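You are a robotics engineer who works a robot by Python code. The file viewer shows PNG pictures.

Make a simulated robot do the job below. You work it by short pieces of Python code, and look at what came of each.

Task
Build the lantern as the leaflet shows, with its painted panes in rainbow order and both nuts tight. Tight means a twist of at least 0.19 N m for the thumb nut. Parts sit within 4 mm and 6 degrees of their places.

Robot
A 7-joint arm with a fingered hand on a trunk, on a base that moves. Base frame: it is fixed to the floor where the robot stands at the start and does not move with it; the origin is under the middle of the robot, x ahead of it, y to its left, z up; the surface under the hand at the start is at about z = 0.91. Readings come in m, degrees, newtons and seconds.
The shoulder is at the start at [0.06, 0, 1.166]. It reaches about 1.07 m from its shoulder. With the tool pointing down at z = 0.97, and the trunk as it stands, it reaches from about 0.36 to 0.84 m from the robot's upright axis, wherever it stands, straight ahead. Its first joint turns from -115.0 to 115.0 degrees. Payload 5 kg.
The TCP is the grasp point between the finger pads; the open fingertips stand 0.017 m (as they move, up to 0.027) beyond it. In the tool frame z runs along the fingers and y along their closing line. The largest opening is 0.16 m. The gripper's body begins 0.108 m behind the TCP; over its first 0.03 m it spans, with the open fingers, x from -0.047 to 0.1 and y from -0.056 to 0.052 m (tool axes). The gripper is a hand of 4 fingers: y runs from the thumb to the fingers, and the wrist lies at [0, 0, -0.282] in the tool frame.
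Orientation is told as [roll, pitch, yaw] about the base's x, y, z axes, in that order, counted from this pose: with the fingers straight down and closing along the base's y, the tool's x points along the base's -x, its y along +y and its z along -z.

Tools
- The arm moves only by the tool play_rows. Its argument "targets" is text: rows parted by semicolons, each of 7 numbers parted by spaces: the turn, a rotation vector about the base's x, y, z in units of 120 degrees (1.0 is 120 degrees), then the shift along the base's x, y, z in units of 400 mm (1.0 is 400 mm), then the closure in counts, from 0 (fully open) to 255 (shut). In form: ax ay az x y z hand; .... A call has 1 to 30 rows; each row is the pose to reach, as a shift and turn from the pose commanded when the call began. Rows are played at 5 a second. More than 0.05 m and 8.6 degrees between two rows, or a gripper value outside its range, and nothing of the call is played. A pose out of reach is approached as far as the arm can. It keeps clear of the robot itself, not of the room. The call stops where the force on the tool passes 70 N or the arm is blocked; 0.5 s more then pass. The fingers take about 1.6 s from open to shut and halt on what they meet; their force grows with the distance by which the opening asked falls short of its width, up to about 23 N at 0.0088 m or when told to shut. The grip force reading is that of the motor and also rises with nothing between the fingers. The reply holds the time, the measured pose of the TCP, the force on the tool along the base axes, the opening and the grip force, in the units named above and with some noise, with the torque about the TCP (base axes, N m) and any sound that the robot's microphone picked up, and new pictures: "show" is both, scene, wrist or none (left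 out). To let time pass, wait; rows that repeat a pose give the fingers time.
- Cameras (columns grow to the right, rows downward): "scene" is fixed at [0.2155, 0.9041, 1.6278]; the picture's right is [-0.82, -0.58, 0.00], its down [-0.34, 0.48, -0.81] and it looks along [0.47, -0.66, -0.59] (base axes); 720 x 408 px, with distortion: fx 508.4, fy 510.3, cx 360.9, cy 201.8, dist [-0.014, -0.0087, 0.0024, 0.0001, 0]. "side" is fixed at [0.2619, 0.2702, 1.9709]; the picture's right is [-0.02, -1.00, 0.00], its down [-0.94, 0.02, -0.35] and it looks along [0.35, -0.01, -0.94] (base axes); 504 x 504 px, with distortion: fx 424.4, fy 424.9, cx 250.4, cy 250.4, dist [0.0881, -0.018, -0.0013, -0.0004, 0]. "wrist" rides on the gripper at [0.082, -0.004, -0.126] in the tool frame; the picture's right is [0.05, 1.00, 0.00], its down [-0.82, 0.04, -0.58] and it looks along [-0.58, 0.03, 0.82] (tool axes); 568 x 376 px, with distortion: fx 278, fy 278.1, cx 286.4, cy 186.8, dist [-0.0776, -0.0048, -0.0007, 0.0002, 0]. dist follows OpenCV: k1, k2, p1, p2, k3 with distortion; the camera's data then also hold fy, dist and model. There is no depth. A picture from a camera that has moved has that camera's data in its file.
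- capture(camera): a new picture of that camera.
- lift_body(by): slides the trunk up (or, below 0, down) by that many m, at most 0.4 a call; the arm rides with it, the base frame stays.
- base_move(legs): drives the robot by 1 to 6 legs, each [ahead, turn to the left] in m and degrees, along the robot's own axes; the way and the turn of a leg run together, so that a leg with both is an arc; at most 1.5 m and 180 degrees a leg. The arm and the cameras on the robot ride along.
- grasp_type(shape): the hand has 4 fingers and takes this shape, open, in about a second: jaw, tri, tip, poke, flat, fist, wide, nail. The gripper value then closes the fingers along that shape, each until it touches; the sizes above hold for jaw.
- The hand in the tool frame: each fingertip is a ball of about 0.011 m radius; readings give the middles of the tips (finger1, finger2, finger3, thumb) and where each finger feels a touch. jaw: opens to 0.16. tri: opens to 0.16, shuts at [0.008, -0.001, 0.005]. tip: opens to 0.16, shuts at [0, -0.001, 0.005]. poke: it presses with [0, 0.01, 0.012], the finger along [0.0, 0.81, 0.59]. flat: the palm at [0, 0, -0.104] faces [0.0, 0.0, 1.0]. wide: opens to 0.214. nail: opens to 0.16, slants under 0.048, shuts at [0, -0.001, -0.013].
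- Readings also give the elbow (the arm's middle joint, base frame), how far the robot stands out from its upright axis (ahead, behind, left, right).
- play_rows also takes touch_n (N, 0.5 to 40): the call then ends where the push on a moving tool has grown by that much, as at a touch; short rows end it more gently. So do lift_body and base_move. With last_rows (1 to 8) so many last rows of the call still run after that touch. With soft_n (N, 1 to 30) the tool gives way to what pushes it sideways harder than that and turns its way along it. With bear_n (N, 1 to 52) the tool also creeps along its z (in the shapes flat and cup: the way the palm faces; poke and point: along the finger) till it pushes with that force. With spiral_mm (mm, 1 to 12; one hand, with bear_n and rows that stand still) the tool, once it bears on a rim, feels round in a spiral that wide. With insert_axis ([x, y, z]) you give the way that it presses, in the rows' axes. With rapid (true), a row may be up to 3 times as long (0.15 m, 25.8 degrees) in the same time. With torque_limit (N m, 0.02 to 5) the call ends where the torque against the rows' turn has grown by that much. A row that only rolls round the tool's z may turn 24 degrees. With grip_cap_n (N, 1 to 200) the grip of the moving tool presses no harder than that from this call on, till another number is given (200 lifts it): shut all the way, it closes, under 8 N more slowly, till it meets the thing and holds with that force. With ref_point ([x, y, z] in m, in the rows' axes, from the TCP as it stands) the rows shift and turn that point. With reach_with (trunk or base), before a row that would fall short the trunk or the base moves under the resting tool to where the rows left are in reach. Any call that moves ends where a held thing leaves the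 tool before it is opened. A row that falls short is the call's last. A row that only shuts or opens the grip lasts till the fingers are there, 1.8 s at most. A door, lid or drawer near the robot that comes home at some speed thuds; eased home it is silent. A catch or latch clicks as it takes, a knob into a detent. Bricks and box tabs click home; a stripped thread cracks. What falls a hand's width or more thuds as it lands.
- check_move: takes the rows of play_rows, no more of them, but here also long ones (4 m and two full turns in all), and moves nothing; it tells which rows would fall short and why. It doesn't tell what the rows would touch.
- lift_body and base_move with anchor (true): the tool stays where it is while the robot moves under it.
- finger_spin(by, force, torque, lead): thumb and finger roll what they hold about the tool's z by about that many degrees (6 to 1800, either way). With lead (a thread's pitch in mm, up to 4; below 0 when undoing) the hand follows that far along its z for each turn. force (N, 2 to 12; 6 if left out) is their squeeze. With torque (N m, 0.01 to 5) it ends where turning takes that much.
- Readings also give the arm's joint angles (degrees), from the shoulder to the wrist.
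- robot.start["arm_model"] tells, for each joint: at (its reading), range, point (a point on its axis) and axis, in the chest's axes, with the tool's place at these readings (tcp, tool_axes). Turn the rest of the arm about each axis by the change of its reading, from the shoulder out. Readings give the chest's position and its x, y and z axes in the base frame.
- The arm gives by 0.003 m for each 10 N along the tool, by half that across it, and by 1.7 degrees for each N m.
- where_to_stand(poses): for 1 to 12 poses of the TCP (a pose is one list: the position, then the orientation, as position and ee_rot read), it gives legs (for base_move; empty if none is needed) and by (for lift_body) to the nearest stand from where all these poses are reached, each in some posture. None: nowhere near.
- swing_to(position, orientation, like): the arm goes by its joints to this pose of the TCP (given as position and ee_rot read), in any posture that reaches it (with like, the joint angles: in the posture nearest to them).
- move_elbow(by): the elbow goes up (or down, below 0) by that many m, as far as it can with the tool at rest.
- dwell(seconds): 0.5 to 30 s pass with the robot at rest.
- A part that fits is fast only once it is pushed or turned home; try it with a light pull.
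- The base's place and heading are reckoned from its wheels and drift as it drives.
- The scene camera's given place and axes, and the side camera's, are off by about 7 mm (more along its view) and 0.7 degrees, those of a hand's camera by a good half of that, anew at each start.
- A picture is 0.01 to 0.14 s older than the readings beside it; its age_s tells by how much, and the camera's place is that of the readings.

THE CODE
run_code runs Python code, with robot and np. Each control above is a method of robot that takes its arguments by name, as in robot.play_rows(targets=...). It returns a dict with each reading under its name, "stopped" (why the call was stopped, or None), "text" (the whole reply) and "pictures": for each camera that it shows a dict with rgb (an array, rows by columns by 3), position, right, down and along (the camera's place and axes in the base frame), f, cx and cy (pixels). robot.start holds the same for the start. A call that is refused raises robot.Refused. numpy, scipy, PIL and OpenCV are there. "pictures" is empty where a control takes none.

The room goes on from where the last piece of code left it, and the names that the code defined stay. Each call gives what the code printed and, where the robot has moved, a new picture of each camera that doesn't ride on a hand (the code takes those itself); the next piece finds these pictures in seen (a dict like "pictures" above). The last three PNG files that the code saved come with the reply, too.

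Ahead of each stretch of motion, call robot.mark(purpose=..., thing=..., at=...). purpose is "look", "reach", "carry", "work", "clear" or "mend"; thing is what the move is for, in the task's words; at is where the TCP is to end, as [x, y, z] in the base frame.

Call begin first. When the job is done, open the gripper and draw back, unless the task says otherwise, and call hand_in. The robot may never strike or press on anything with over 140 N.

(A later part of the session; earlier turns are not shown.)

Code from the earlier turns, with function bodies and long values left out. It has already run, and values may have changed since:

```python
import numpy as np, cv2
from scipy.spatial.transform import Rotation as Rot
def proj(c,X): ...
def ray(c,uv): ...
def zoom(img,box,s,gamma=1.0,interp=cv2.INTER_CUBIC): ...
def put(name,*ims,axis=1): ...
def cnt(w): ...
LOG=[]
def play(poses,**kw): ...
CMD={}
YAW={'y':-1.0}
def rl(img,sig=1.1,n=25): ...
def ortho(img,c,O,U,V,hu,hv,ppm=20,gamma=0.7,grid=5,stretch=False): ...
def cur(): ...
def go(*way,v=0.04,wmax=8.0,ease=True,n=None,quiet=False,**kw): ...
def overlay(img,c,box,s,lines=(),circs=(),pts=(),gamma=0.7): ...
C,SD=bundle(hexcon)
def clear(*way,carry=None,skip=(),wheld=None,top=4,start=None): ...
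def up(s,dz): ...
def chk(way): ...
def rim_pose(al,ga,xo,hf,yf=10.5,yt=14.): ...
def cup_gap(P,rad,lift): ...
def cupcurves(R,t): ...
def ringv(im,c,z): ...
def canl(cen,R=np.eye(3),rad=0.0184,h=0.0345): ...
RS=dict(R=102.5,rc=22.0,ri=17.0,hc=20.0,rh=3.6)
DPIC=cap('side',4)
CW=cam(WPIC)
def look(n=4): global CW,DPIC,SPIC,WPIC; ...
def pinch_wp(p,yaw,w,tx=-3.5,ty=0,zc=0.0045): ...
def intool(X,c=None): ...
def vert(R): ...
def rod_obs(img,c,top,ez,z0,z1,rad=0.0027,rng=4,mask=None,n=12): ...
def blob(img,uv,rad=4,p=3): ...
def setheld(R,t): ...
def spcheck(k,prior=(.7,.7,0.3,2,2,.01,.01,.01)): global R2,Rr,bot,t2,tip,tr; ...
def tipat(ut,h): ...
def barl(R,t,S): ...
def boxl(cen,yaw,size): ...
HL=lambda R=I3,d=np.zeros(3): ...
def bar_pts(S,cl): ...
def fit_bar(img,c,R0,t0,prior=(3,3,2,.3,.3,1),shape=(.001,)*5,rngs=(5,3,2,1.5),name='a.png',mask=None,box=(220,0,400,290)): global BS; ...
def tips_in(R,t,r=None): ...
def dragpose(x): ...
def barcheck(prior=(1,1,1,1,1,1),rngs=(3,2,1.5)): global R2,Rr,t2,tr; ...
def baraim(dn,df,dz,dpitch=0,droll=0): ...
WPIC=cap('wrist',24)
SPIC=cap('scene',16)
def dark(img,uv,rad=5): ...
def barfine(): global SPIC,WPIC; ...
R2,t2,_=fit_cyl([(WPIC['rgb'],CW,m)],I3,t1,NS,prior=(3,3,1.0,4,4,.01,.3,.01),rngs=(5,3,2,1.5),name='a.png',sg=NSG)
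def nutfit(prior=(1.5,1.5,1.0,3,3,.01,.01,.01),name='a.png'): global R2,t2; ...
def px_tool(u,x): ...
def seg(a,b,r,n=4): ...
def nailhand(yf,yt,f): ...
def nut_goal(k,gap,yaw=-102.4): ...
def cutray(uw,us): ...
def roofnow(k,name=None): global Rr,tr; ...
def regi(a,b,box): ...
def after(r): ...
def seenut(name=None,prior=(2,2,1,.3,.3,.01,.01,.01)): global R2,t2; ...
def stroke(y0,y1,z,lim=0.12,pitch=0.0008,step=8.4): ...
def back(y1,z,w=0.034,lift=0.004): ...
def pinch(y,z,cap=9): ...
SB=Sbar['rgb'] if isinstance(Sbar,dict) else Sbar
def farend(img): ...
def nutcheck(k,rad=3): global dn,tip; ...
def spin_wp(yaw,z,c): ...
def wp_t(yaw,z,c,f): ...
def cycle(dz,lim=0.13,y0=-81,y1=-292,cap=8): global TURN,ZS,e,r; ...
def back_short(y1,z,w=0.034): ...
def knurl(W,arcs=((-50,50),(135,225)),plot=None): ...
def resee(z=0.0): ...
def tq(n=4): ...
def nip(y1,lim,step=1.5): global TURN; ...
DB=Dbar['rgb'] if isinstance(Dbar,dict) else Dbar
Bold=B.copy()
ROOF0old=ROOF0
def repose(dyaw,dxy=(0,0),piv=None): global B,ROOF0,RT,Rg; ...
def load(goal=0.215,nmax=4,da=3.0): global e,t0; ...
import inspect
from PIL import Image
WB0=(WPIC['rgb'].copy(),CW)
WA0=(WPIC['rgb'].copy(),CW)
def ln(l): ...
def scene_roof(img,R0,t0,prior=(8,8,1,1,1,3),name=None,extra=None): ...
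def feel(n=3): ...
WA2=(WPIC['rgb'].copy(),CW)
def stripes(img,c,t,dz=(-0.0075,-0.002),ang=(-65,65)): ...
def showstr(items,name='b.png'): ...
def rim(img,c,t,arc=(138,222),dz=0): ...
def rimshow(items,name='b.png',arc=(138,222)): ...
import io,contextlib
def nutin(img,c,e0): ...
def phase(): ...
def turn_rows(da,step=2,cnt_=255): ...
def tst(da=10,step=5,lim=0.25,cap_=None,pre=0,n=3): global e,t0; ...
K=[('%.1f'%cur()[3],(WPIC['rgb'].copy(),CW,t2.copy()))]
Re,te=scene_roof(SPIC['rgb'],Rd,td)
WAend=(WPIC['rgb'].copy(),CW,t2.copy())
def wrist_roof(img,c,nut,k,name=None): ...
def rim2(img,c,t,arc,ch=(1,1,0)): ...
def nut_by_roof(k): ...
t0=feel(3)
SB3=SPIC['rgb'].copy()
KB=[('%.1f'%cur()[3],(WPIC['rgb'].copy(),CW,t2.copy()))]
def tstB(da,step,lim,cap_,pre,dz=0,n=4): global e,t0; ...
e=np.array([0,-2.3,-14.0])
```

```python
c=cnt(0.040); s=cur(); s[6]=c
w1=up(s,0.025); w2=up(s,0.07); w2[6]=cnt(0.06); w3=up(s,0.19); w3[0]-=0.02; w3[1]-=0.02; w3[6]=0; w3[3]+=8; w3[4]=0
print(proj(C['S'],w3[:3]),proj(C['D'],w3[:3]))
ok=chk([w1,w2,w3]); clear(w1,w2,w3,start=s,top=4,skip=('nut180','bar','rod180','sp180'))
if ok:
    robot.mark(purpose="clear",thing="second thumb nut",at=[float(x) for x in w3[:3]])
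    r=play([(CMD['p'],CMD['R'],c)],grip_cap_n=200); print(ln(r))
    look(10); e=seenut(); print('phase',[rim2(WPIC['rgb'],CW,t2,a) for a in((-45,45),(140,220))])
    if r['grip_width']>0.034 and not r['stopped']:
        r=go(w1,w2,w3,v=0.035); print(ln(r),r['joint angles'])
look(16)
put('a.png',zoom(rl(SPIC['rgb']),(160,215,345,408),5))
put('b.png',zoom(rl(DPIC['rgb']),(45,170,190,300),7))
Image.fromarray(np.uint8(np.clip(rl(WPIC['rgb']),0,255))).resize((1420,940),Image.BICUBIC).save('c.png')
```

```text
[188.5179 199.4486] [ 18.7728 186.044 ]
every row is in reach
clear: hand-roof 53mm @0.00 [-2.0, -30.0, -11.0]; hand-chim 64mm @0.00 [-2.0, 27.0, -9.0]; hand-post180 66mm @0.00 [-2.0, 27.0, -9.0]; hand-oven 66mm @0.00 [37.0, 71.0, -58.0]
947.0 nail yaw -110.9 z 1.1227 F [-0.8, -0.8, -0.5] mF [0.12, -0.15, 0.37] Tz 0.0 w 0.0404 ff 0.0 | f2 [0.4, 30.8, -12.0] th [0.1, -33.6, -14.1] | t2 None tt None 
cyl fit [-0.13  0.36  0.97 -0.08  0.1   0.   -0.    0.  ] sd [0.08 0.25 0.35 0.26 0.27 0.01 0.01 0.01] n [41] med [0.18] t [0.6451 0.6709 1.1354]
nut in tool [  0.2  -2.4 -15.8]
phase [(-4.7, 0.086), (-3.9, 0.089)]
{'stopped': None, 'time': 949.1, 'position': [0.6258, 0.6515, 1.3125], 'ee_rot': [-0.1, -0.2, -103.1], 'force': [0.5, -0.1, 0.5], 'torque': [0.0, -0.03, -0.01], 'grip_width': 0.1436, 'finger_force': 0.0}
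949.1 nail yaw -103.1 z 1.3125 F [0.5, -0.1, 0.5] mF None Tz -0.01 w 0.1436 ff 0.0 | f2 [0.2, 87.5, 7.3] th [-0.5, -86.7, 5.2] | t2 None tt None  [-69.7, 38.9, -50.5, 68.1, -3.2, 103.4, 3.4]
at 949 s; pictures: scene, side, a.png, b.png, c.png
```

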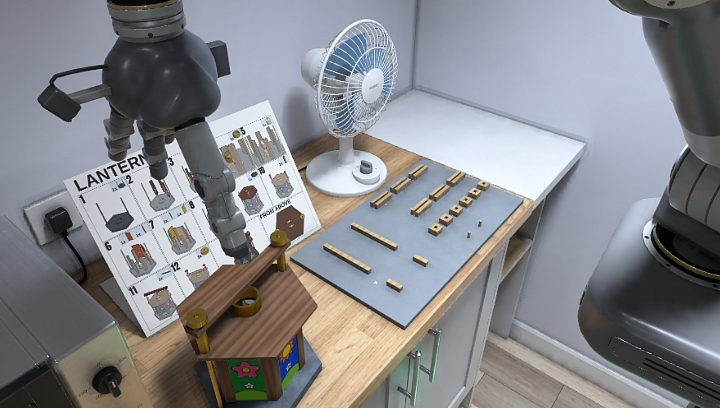

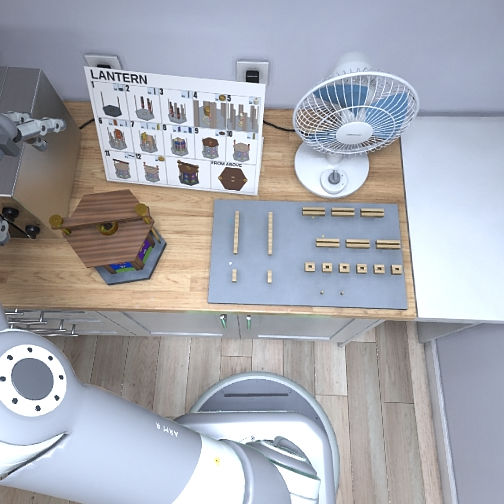

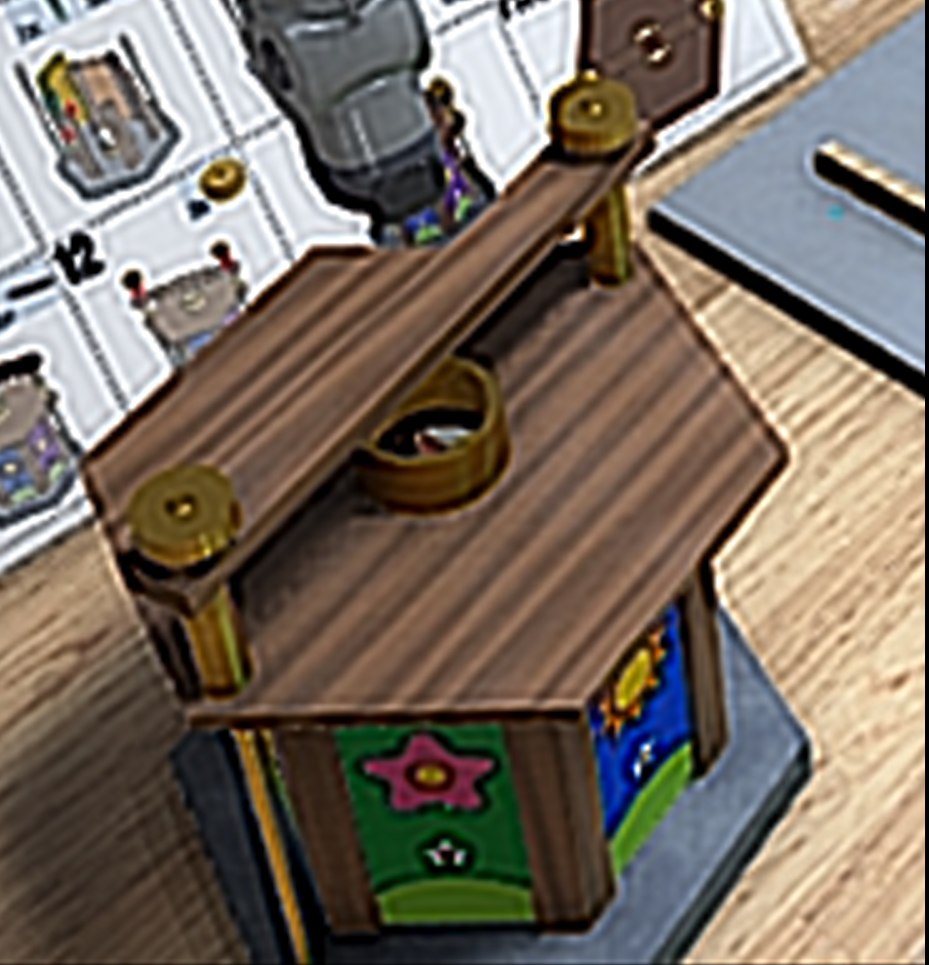

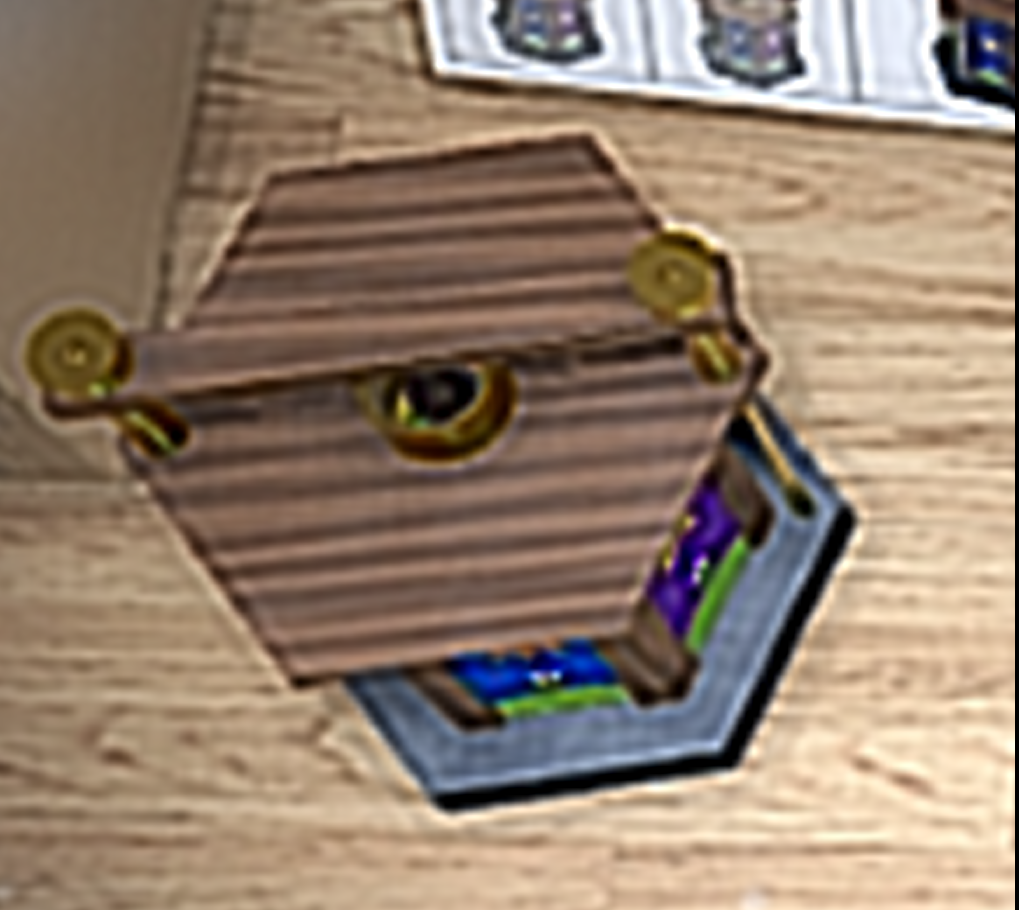

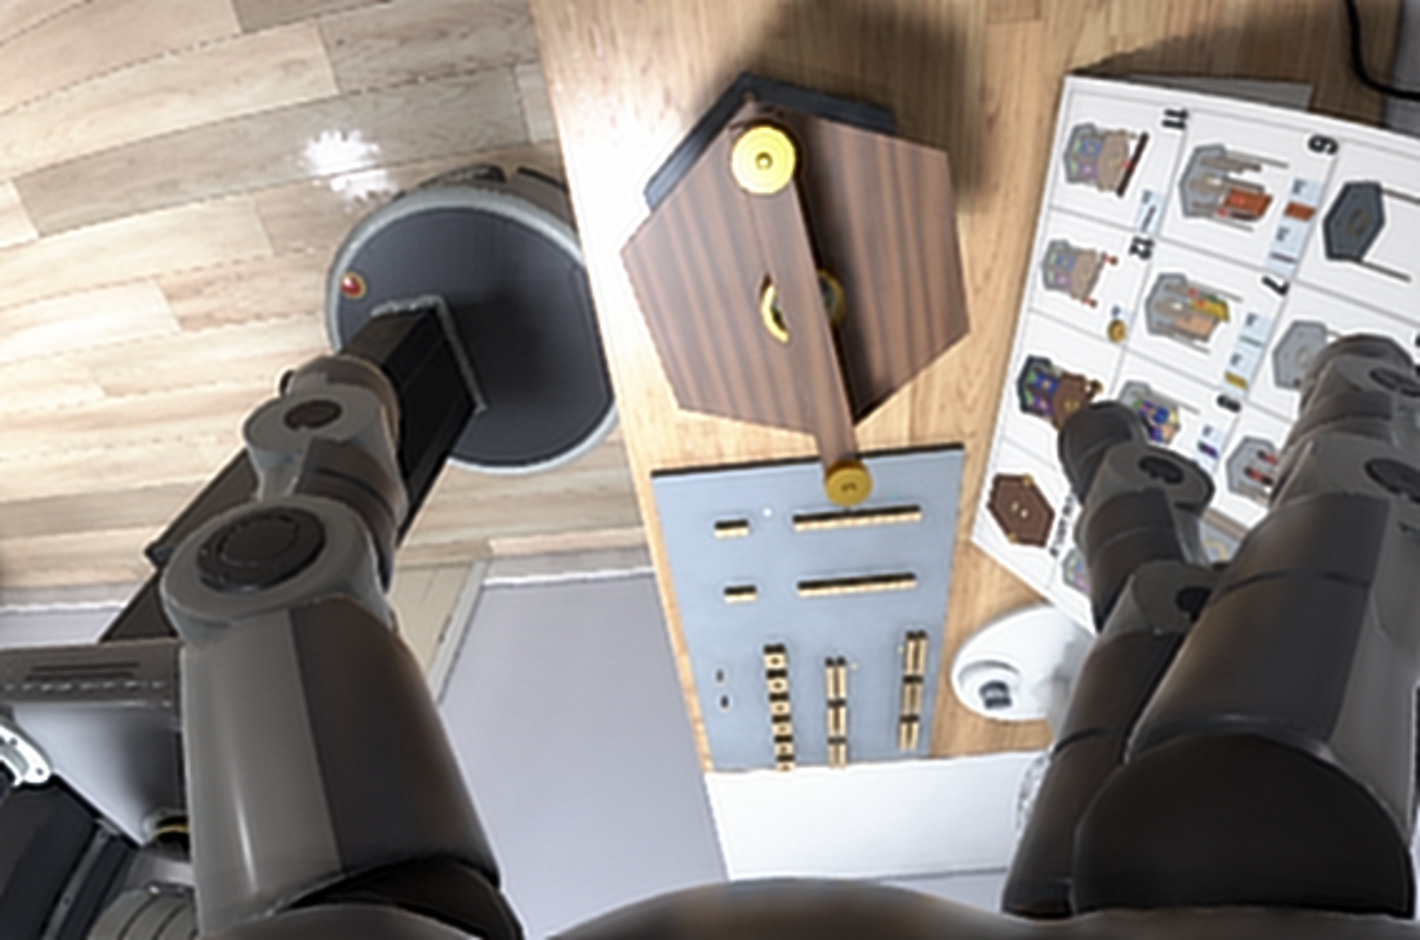

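```python
print(RS)
ims=[]
for lab,(img,c_) in [('WA0 before jolts',WA0),('WA2',WA2),('K',K[1][1][:2]),('WAend',WAend[:2]),('WB0',WB0)]:
    u=proj(c_,np.array([0.6565,0.5825,0.99])); print(lab,c_['t'].round(3),u)
    ims.append(zoom(rl(img),(170,0,370,70),5,0.6))
Image.fromarray(np.concatenate(ims)).save('a.png')
put('b.png',zoom(rl(WPIC['rgb']),(290,95,350,150),14,0.6))
```

```text
{'R': np.float64(103.63523722518755), 'rc': np.float64(22.046187158685363), 'ri': np.float64(17.781305861049155), 'hc': np.float64(19.606049415449124), 'rh': np.float64(3.422192534489436)}
WA0 before jolts [0.586 0.545 1.267] [363.0121  14.0723]
WA2 [0.677 0.579 1.266] [249.0353  -3.6602]
K [0.657 0.579 1.25 ] [270.3959  -9.7628]
WAend [0.681 0.577 1.25 ] [239.9806  -3.5098]
WB0 [0.648 0.576 1.263] [261.1363   7.4826]
at 949 s; pictures: a.png, b.png
```

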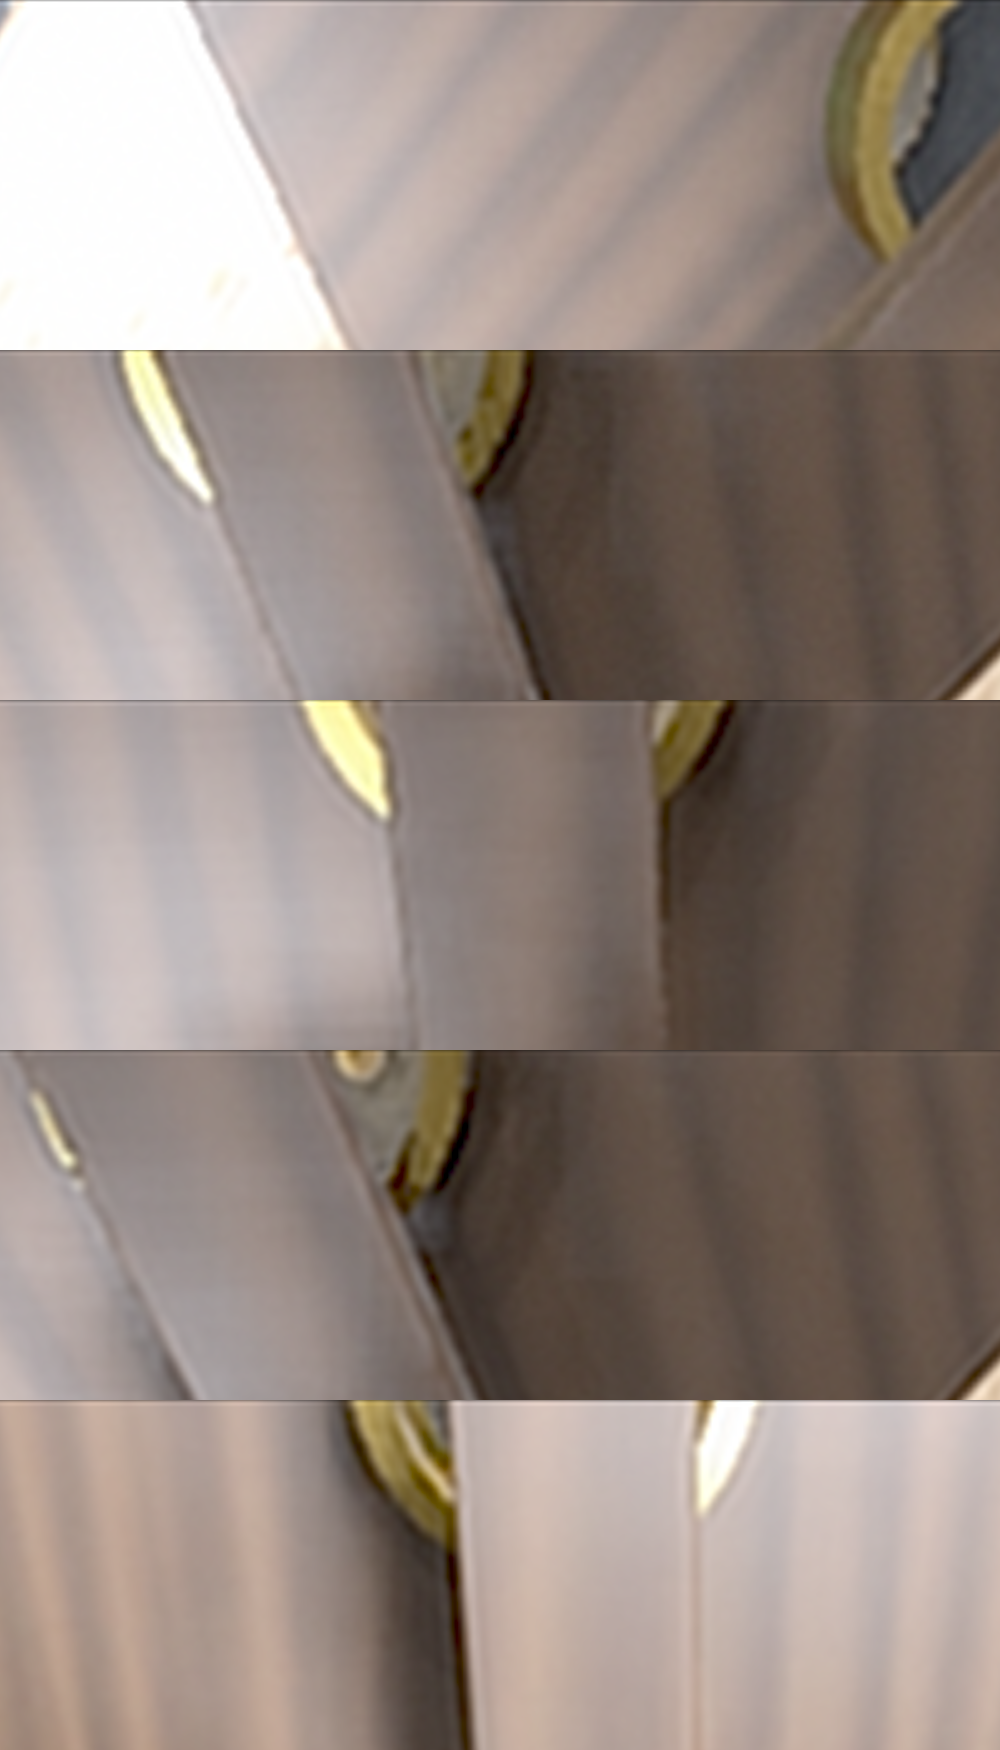

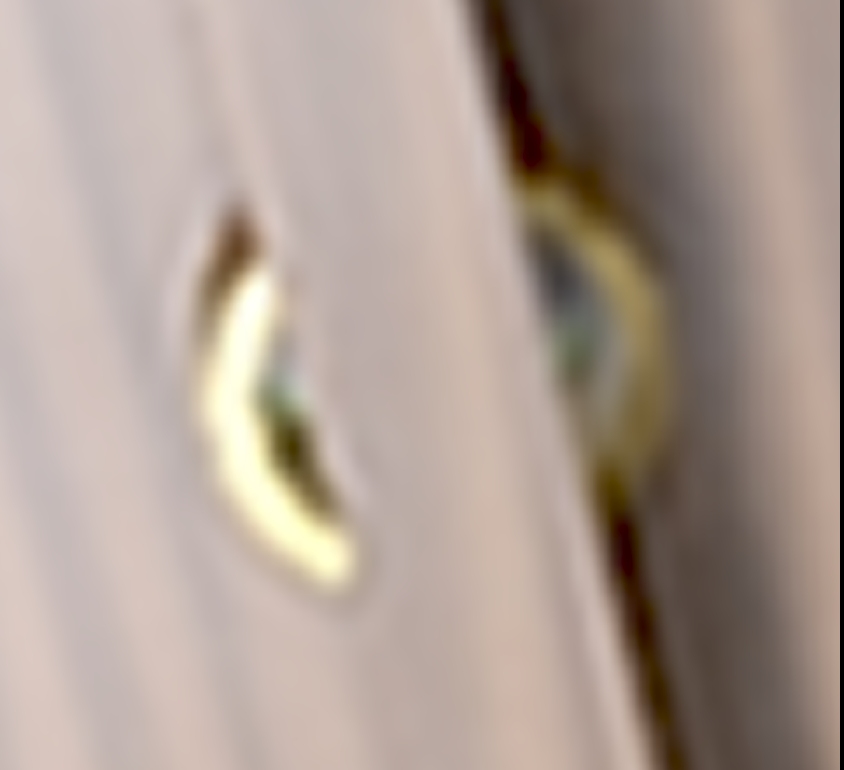

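```python
with contextlib.redirect_stdout(io.StringIO()): Rw,tw,_=wrist_roof(*WAend,0)
c_=WAend[1]; d=ray(c_,np.array([241.6,0.8]))
for z in(0.970,0.980,0.988):
    X=c_['t']+d*(z-c_['t'][2])/d[2]; print('flame offset at z',z,((X-tw)[:2]*1e3).round(1))
put('c.png',overlay(rl(WAend[0]),c_,(205,-25,285,45),10,canl(np.r_[tw[:2],Bold[2]+0.003])))
# rigid comparison: face-on views of the walls, before the nuts (old pose) and now
Rf,tf=scene_roof(SPIC['rgb'],Re,te); R0_,t0_=scene_roof(SB,*ROOF0old)
print('old',t0_.round(4),np.degrees(Rot.from_matrix(R0_).as_euler('xyz')).round(2),'now',tf.round(4),np.degrees(Rot.from_matrix(Rf).as_euler('xyz')).round(2))
def ident(cam_,R,t):
    L=[]
    for k in range(6):
        a=np.radians(60*k); u=np.array([np.cos(a),np.sin(a),0]); 
        L.append(np.array([t+R@(0.0745*u)+[0,0,-0.007],t+R@(0.0745*u)+[0,0,-0.138]]))
    return L
Qo=Rot.from_euler('z',Bold[3],degrees=True).as_matrix(); yaw_n=Bold[3]+np.degrees(Rot.from_matrix(Rf@R0_.T).as_rotvec()[2]); Qn=Rot.from_euler('z',yaw_n,degrees=True).as_matrix()
co=np.r_[ROOF0old[1][:2],Bold[2]]
def plane_z(tt): v=tt-C['S']['t']; return C['S']['t']+v*(1.0672-C['S']['t'][2])/v[2]
cn=co+np.r_[(plane_z(tf)-plane_z(t0_))[:2],0]; print('shift',((cn-co)*1e3).round(1),'turn',round(yaw_n-Bold[3],1))
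rows=[]
for cam_,a,b,walls in((C['S'],SB,SPIC['rgb'],(210,270)),(C['D'],DB,DPIC['rgb'],(270,330))):
    ims=[]
    for wa in walls:
        for img,Q,cc in((a,Qo,co),(b,Qn,cn)):
            n=Q@np.array([np.cos(np.radians(wa)),np.sin(np.radians(wa)),0]); ims.append(ortho(rl(img),cam_,cc+0.058*n+[0,0,0.06],np.cross([0,0,1],n),[0,0,1],55,80,ppm=3,grid=10))
    rows.append(np.concatenate(ims,1))
Image.fromarray(np.uint8(np.concatenate(rows))).save('a.png')
```

```text
flame offset at z 0.97 [-0.2 -3.1]
flame offset at z 0.98 [ 0.7 -3.2]
flame offset at z 0.988 [ 1.4 -3.2]
roof fit [ 0.9   1.85 -1.07 -0.81 -0.67 -0.36 -0.   -0.   -0.    0.    0.  ] sd [0.41 0.4  0.56 0.11 0.15 0.13] n 102 med 0.18
roof fit [ 0.16  0.9   0.46  0.16 -0.09 -0.04  0.   -0.   -0.    0.    0.  ] sd [0.32 0.53 0.61 0.11 0.2  0.16] n 103 med 0.12
old [0.6577 0.5698 1.0673] [   0.16   -0.09 -102.45] now [0.6546 0.5845 1.0688] [  0.11   0.45 -82.62]
shift [-2.  13.8  0. ] turn 19.8
at 949 s; pictures: c.png, a.png
```

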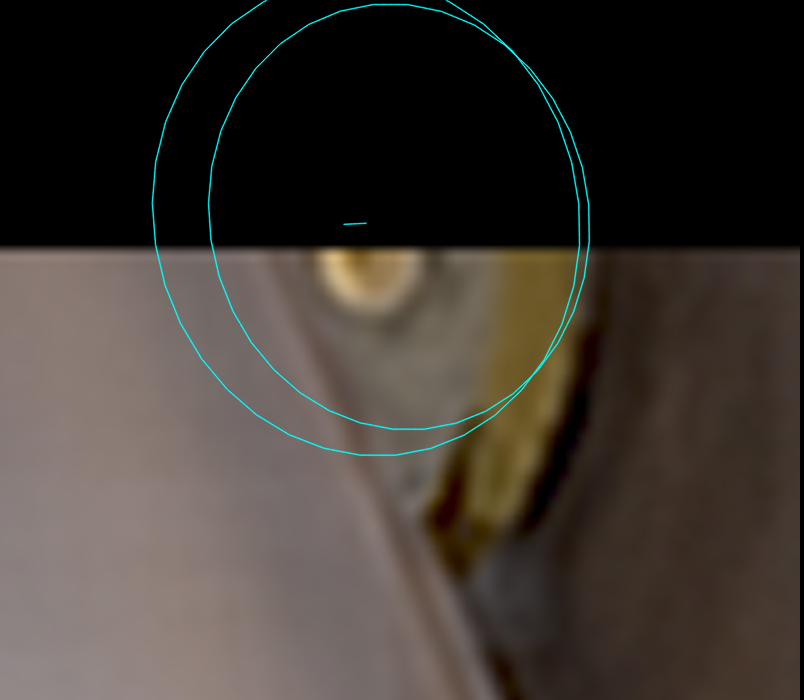

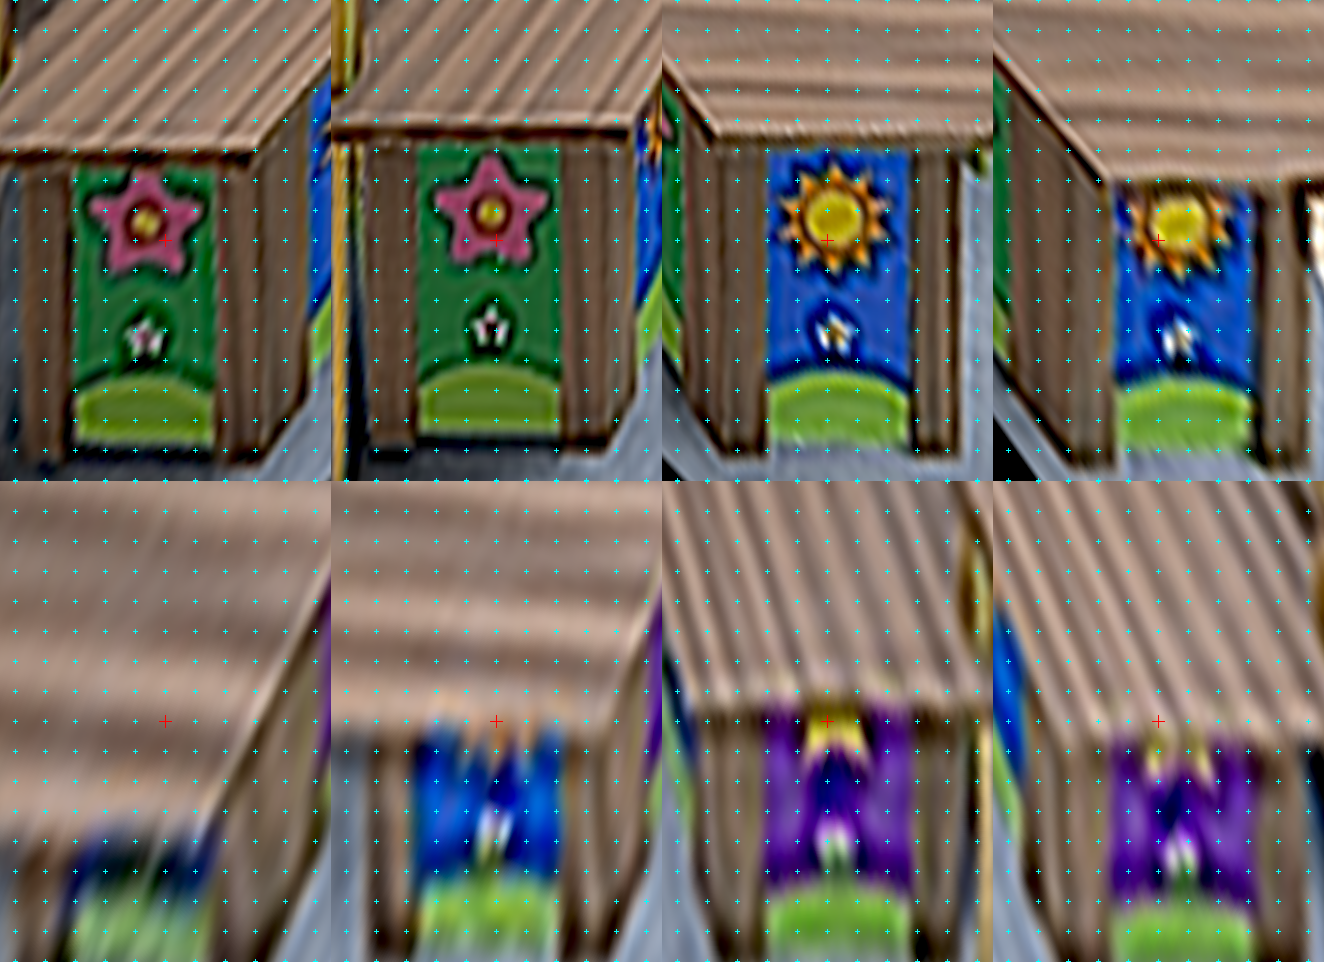

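```python
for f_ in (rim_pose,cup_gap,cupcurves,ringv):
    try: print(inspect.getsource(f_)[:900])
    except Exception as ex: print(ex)
S0=robot.start['pictures']['scene']['rgb'].astype(float); D0=robot.start['pictures']['side']['rgb'].astype(float)
for nm,box in(('fan',(305,130,390,195)),('leaflet',(230,105,300,180)),('tray',(440,160,530,215)),('oven',(0,330,140,405)),('plug',(25,190,80,260))):
    try: print(nm,regi(S0,SPIC['rgb'],box))
    except Exception as ex: print(nm,'?')
for nm,box in(('fan',(295,140,375,200)),('leaflet',(90,70,265,190)),('tray corner',(380,280,415,310))):
    try: print('side',nm,regi(D0,DPIC['rgb'],box))
    except Exception as ex: print(nm,'?')
put('a.png',np.uint8(S0),np.uint8(SPIC['rgb']))
```

```text
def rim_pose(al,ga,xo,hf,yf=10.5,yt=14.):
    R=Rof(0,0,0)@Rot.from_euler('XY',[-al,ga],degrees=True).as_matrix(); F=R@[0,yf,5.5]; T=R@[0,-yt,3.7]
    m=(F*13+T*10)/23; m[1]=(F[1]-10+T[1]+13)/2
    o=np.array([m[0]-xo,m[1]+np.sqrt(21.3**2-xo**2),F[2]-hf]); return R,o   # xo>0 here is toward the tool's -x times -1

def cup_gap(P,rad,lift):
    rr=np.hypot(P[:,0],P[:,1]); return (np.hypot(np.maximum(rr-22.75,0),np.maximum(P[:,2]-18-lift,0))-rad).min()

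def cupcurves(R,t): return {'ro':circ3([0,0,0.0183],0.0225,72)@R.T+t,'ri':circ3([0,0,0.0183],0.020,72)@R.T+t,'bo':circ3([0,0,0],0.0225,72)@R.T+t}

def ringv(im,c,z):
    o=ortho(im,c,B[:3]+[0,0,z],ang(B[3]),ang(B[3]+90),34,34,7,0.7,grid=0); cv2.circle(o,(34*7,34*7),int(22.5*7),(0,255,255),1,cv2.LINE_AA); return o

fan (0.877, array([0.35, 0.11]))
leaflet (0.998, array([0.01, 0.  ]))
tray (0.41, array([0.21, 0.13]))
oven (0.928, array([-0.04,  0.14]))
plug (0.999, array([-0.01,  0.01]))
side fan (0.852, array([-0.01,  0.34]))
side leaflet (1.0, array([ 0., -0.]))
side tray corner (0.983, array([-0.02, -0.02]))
at 949 s; pictures: a.png
```

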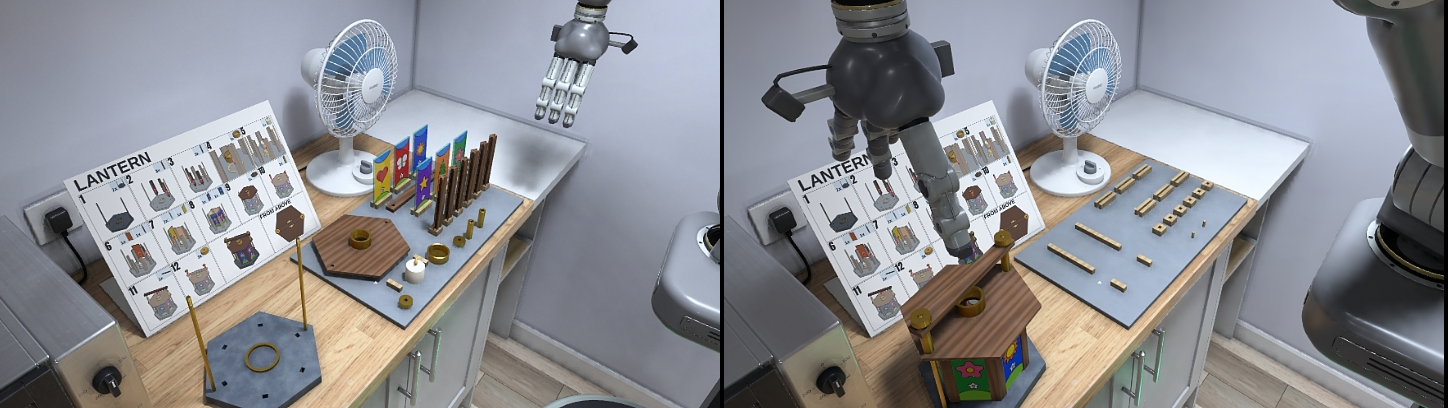

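Request:
hand_in()

```text
Handed in.
```

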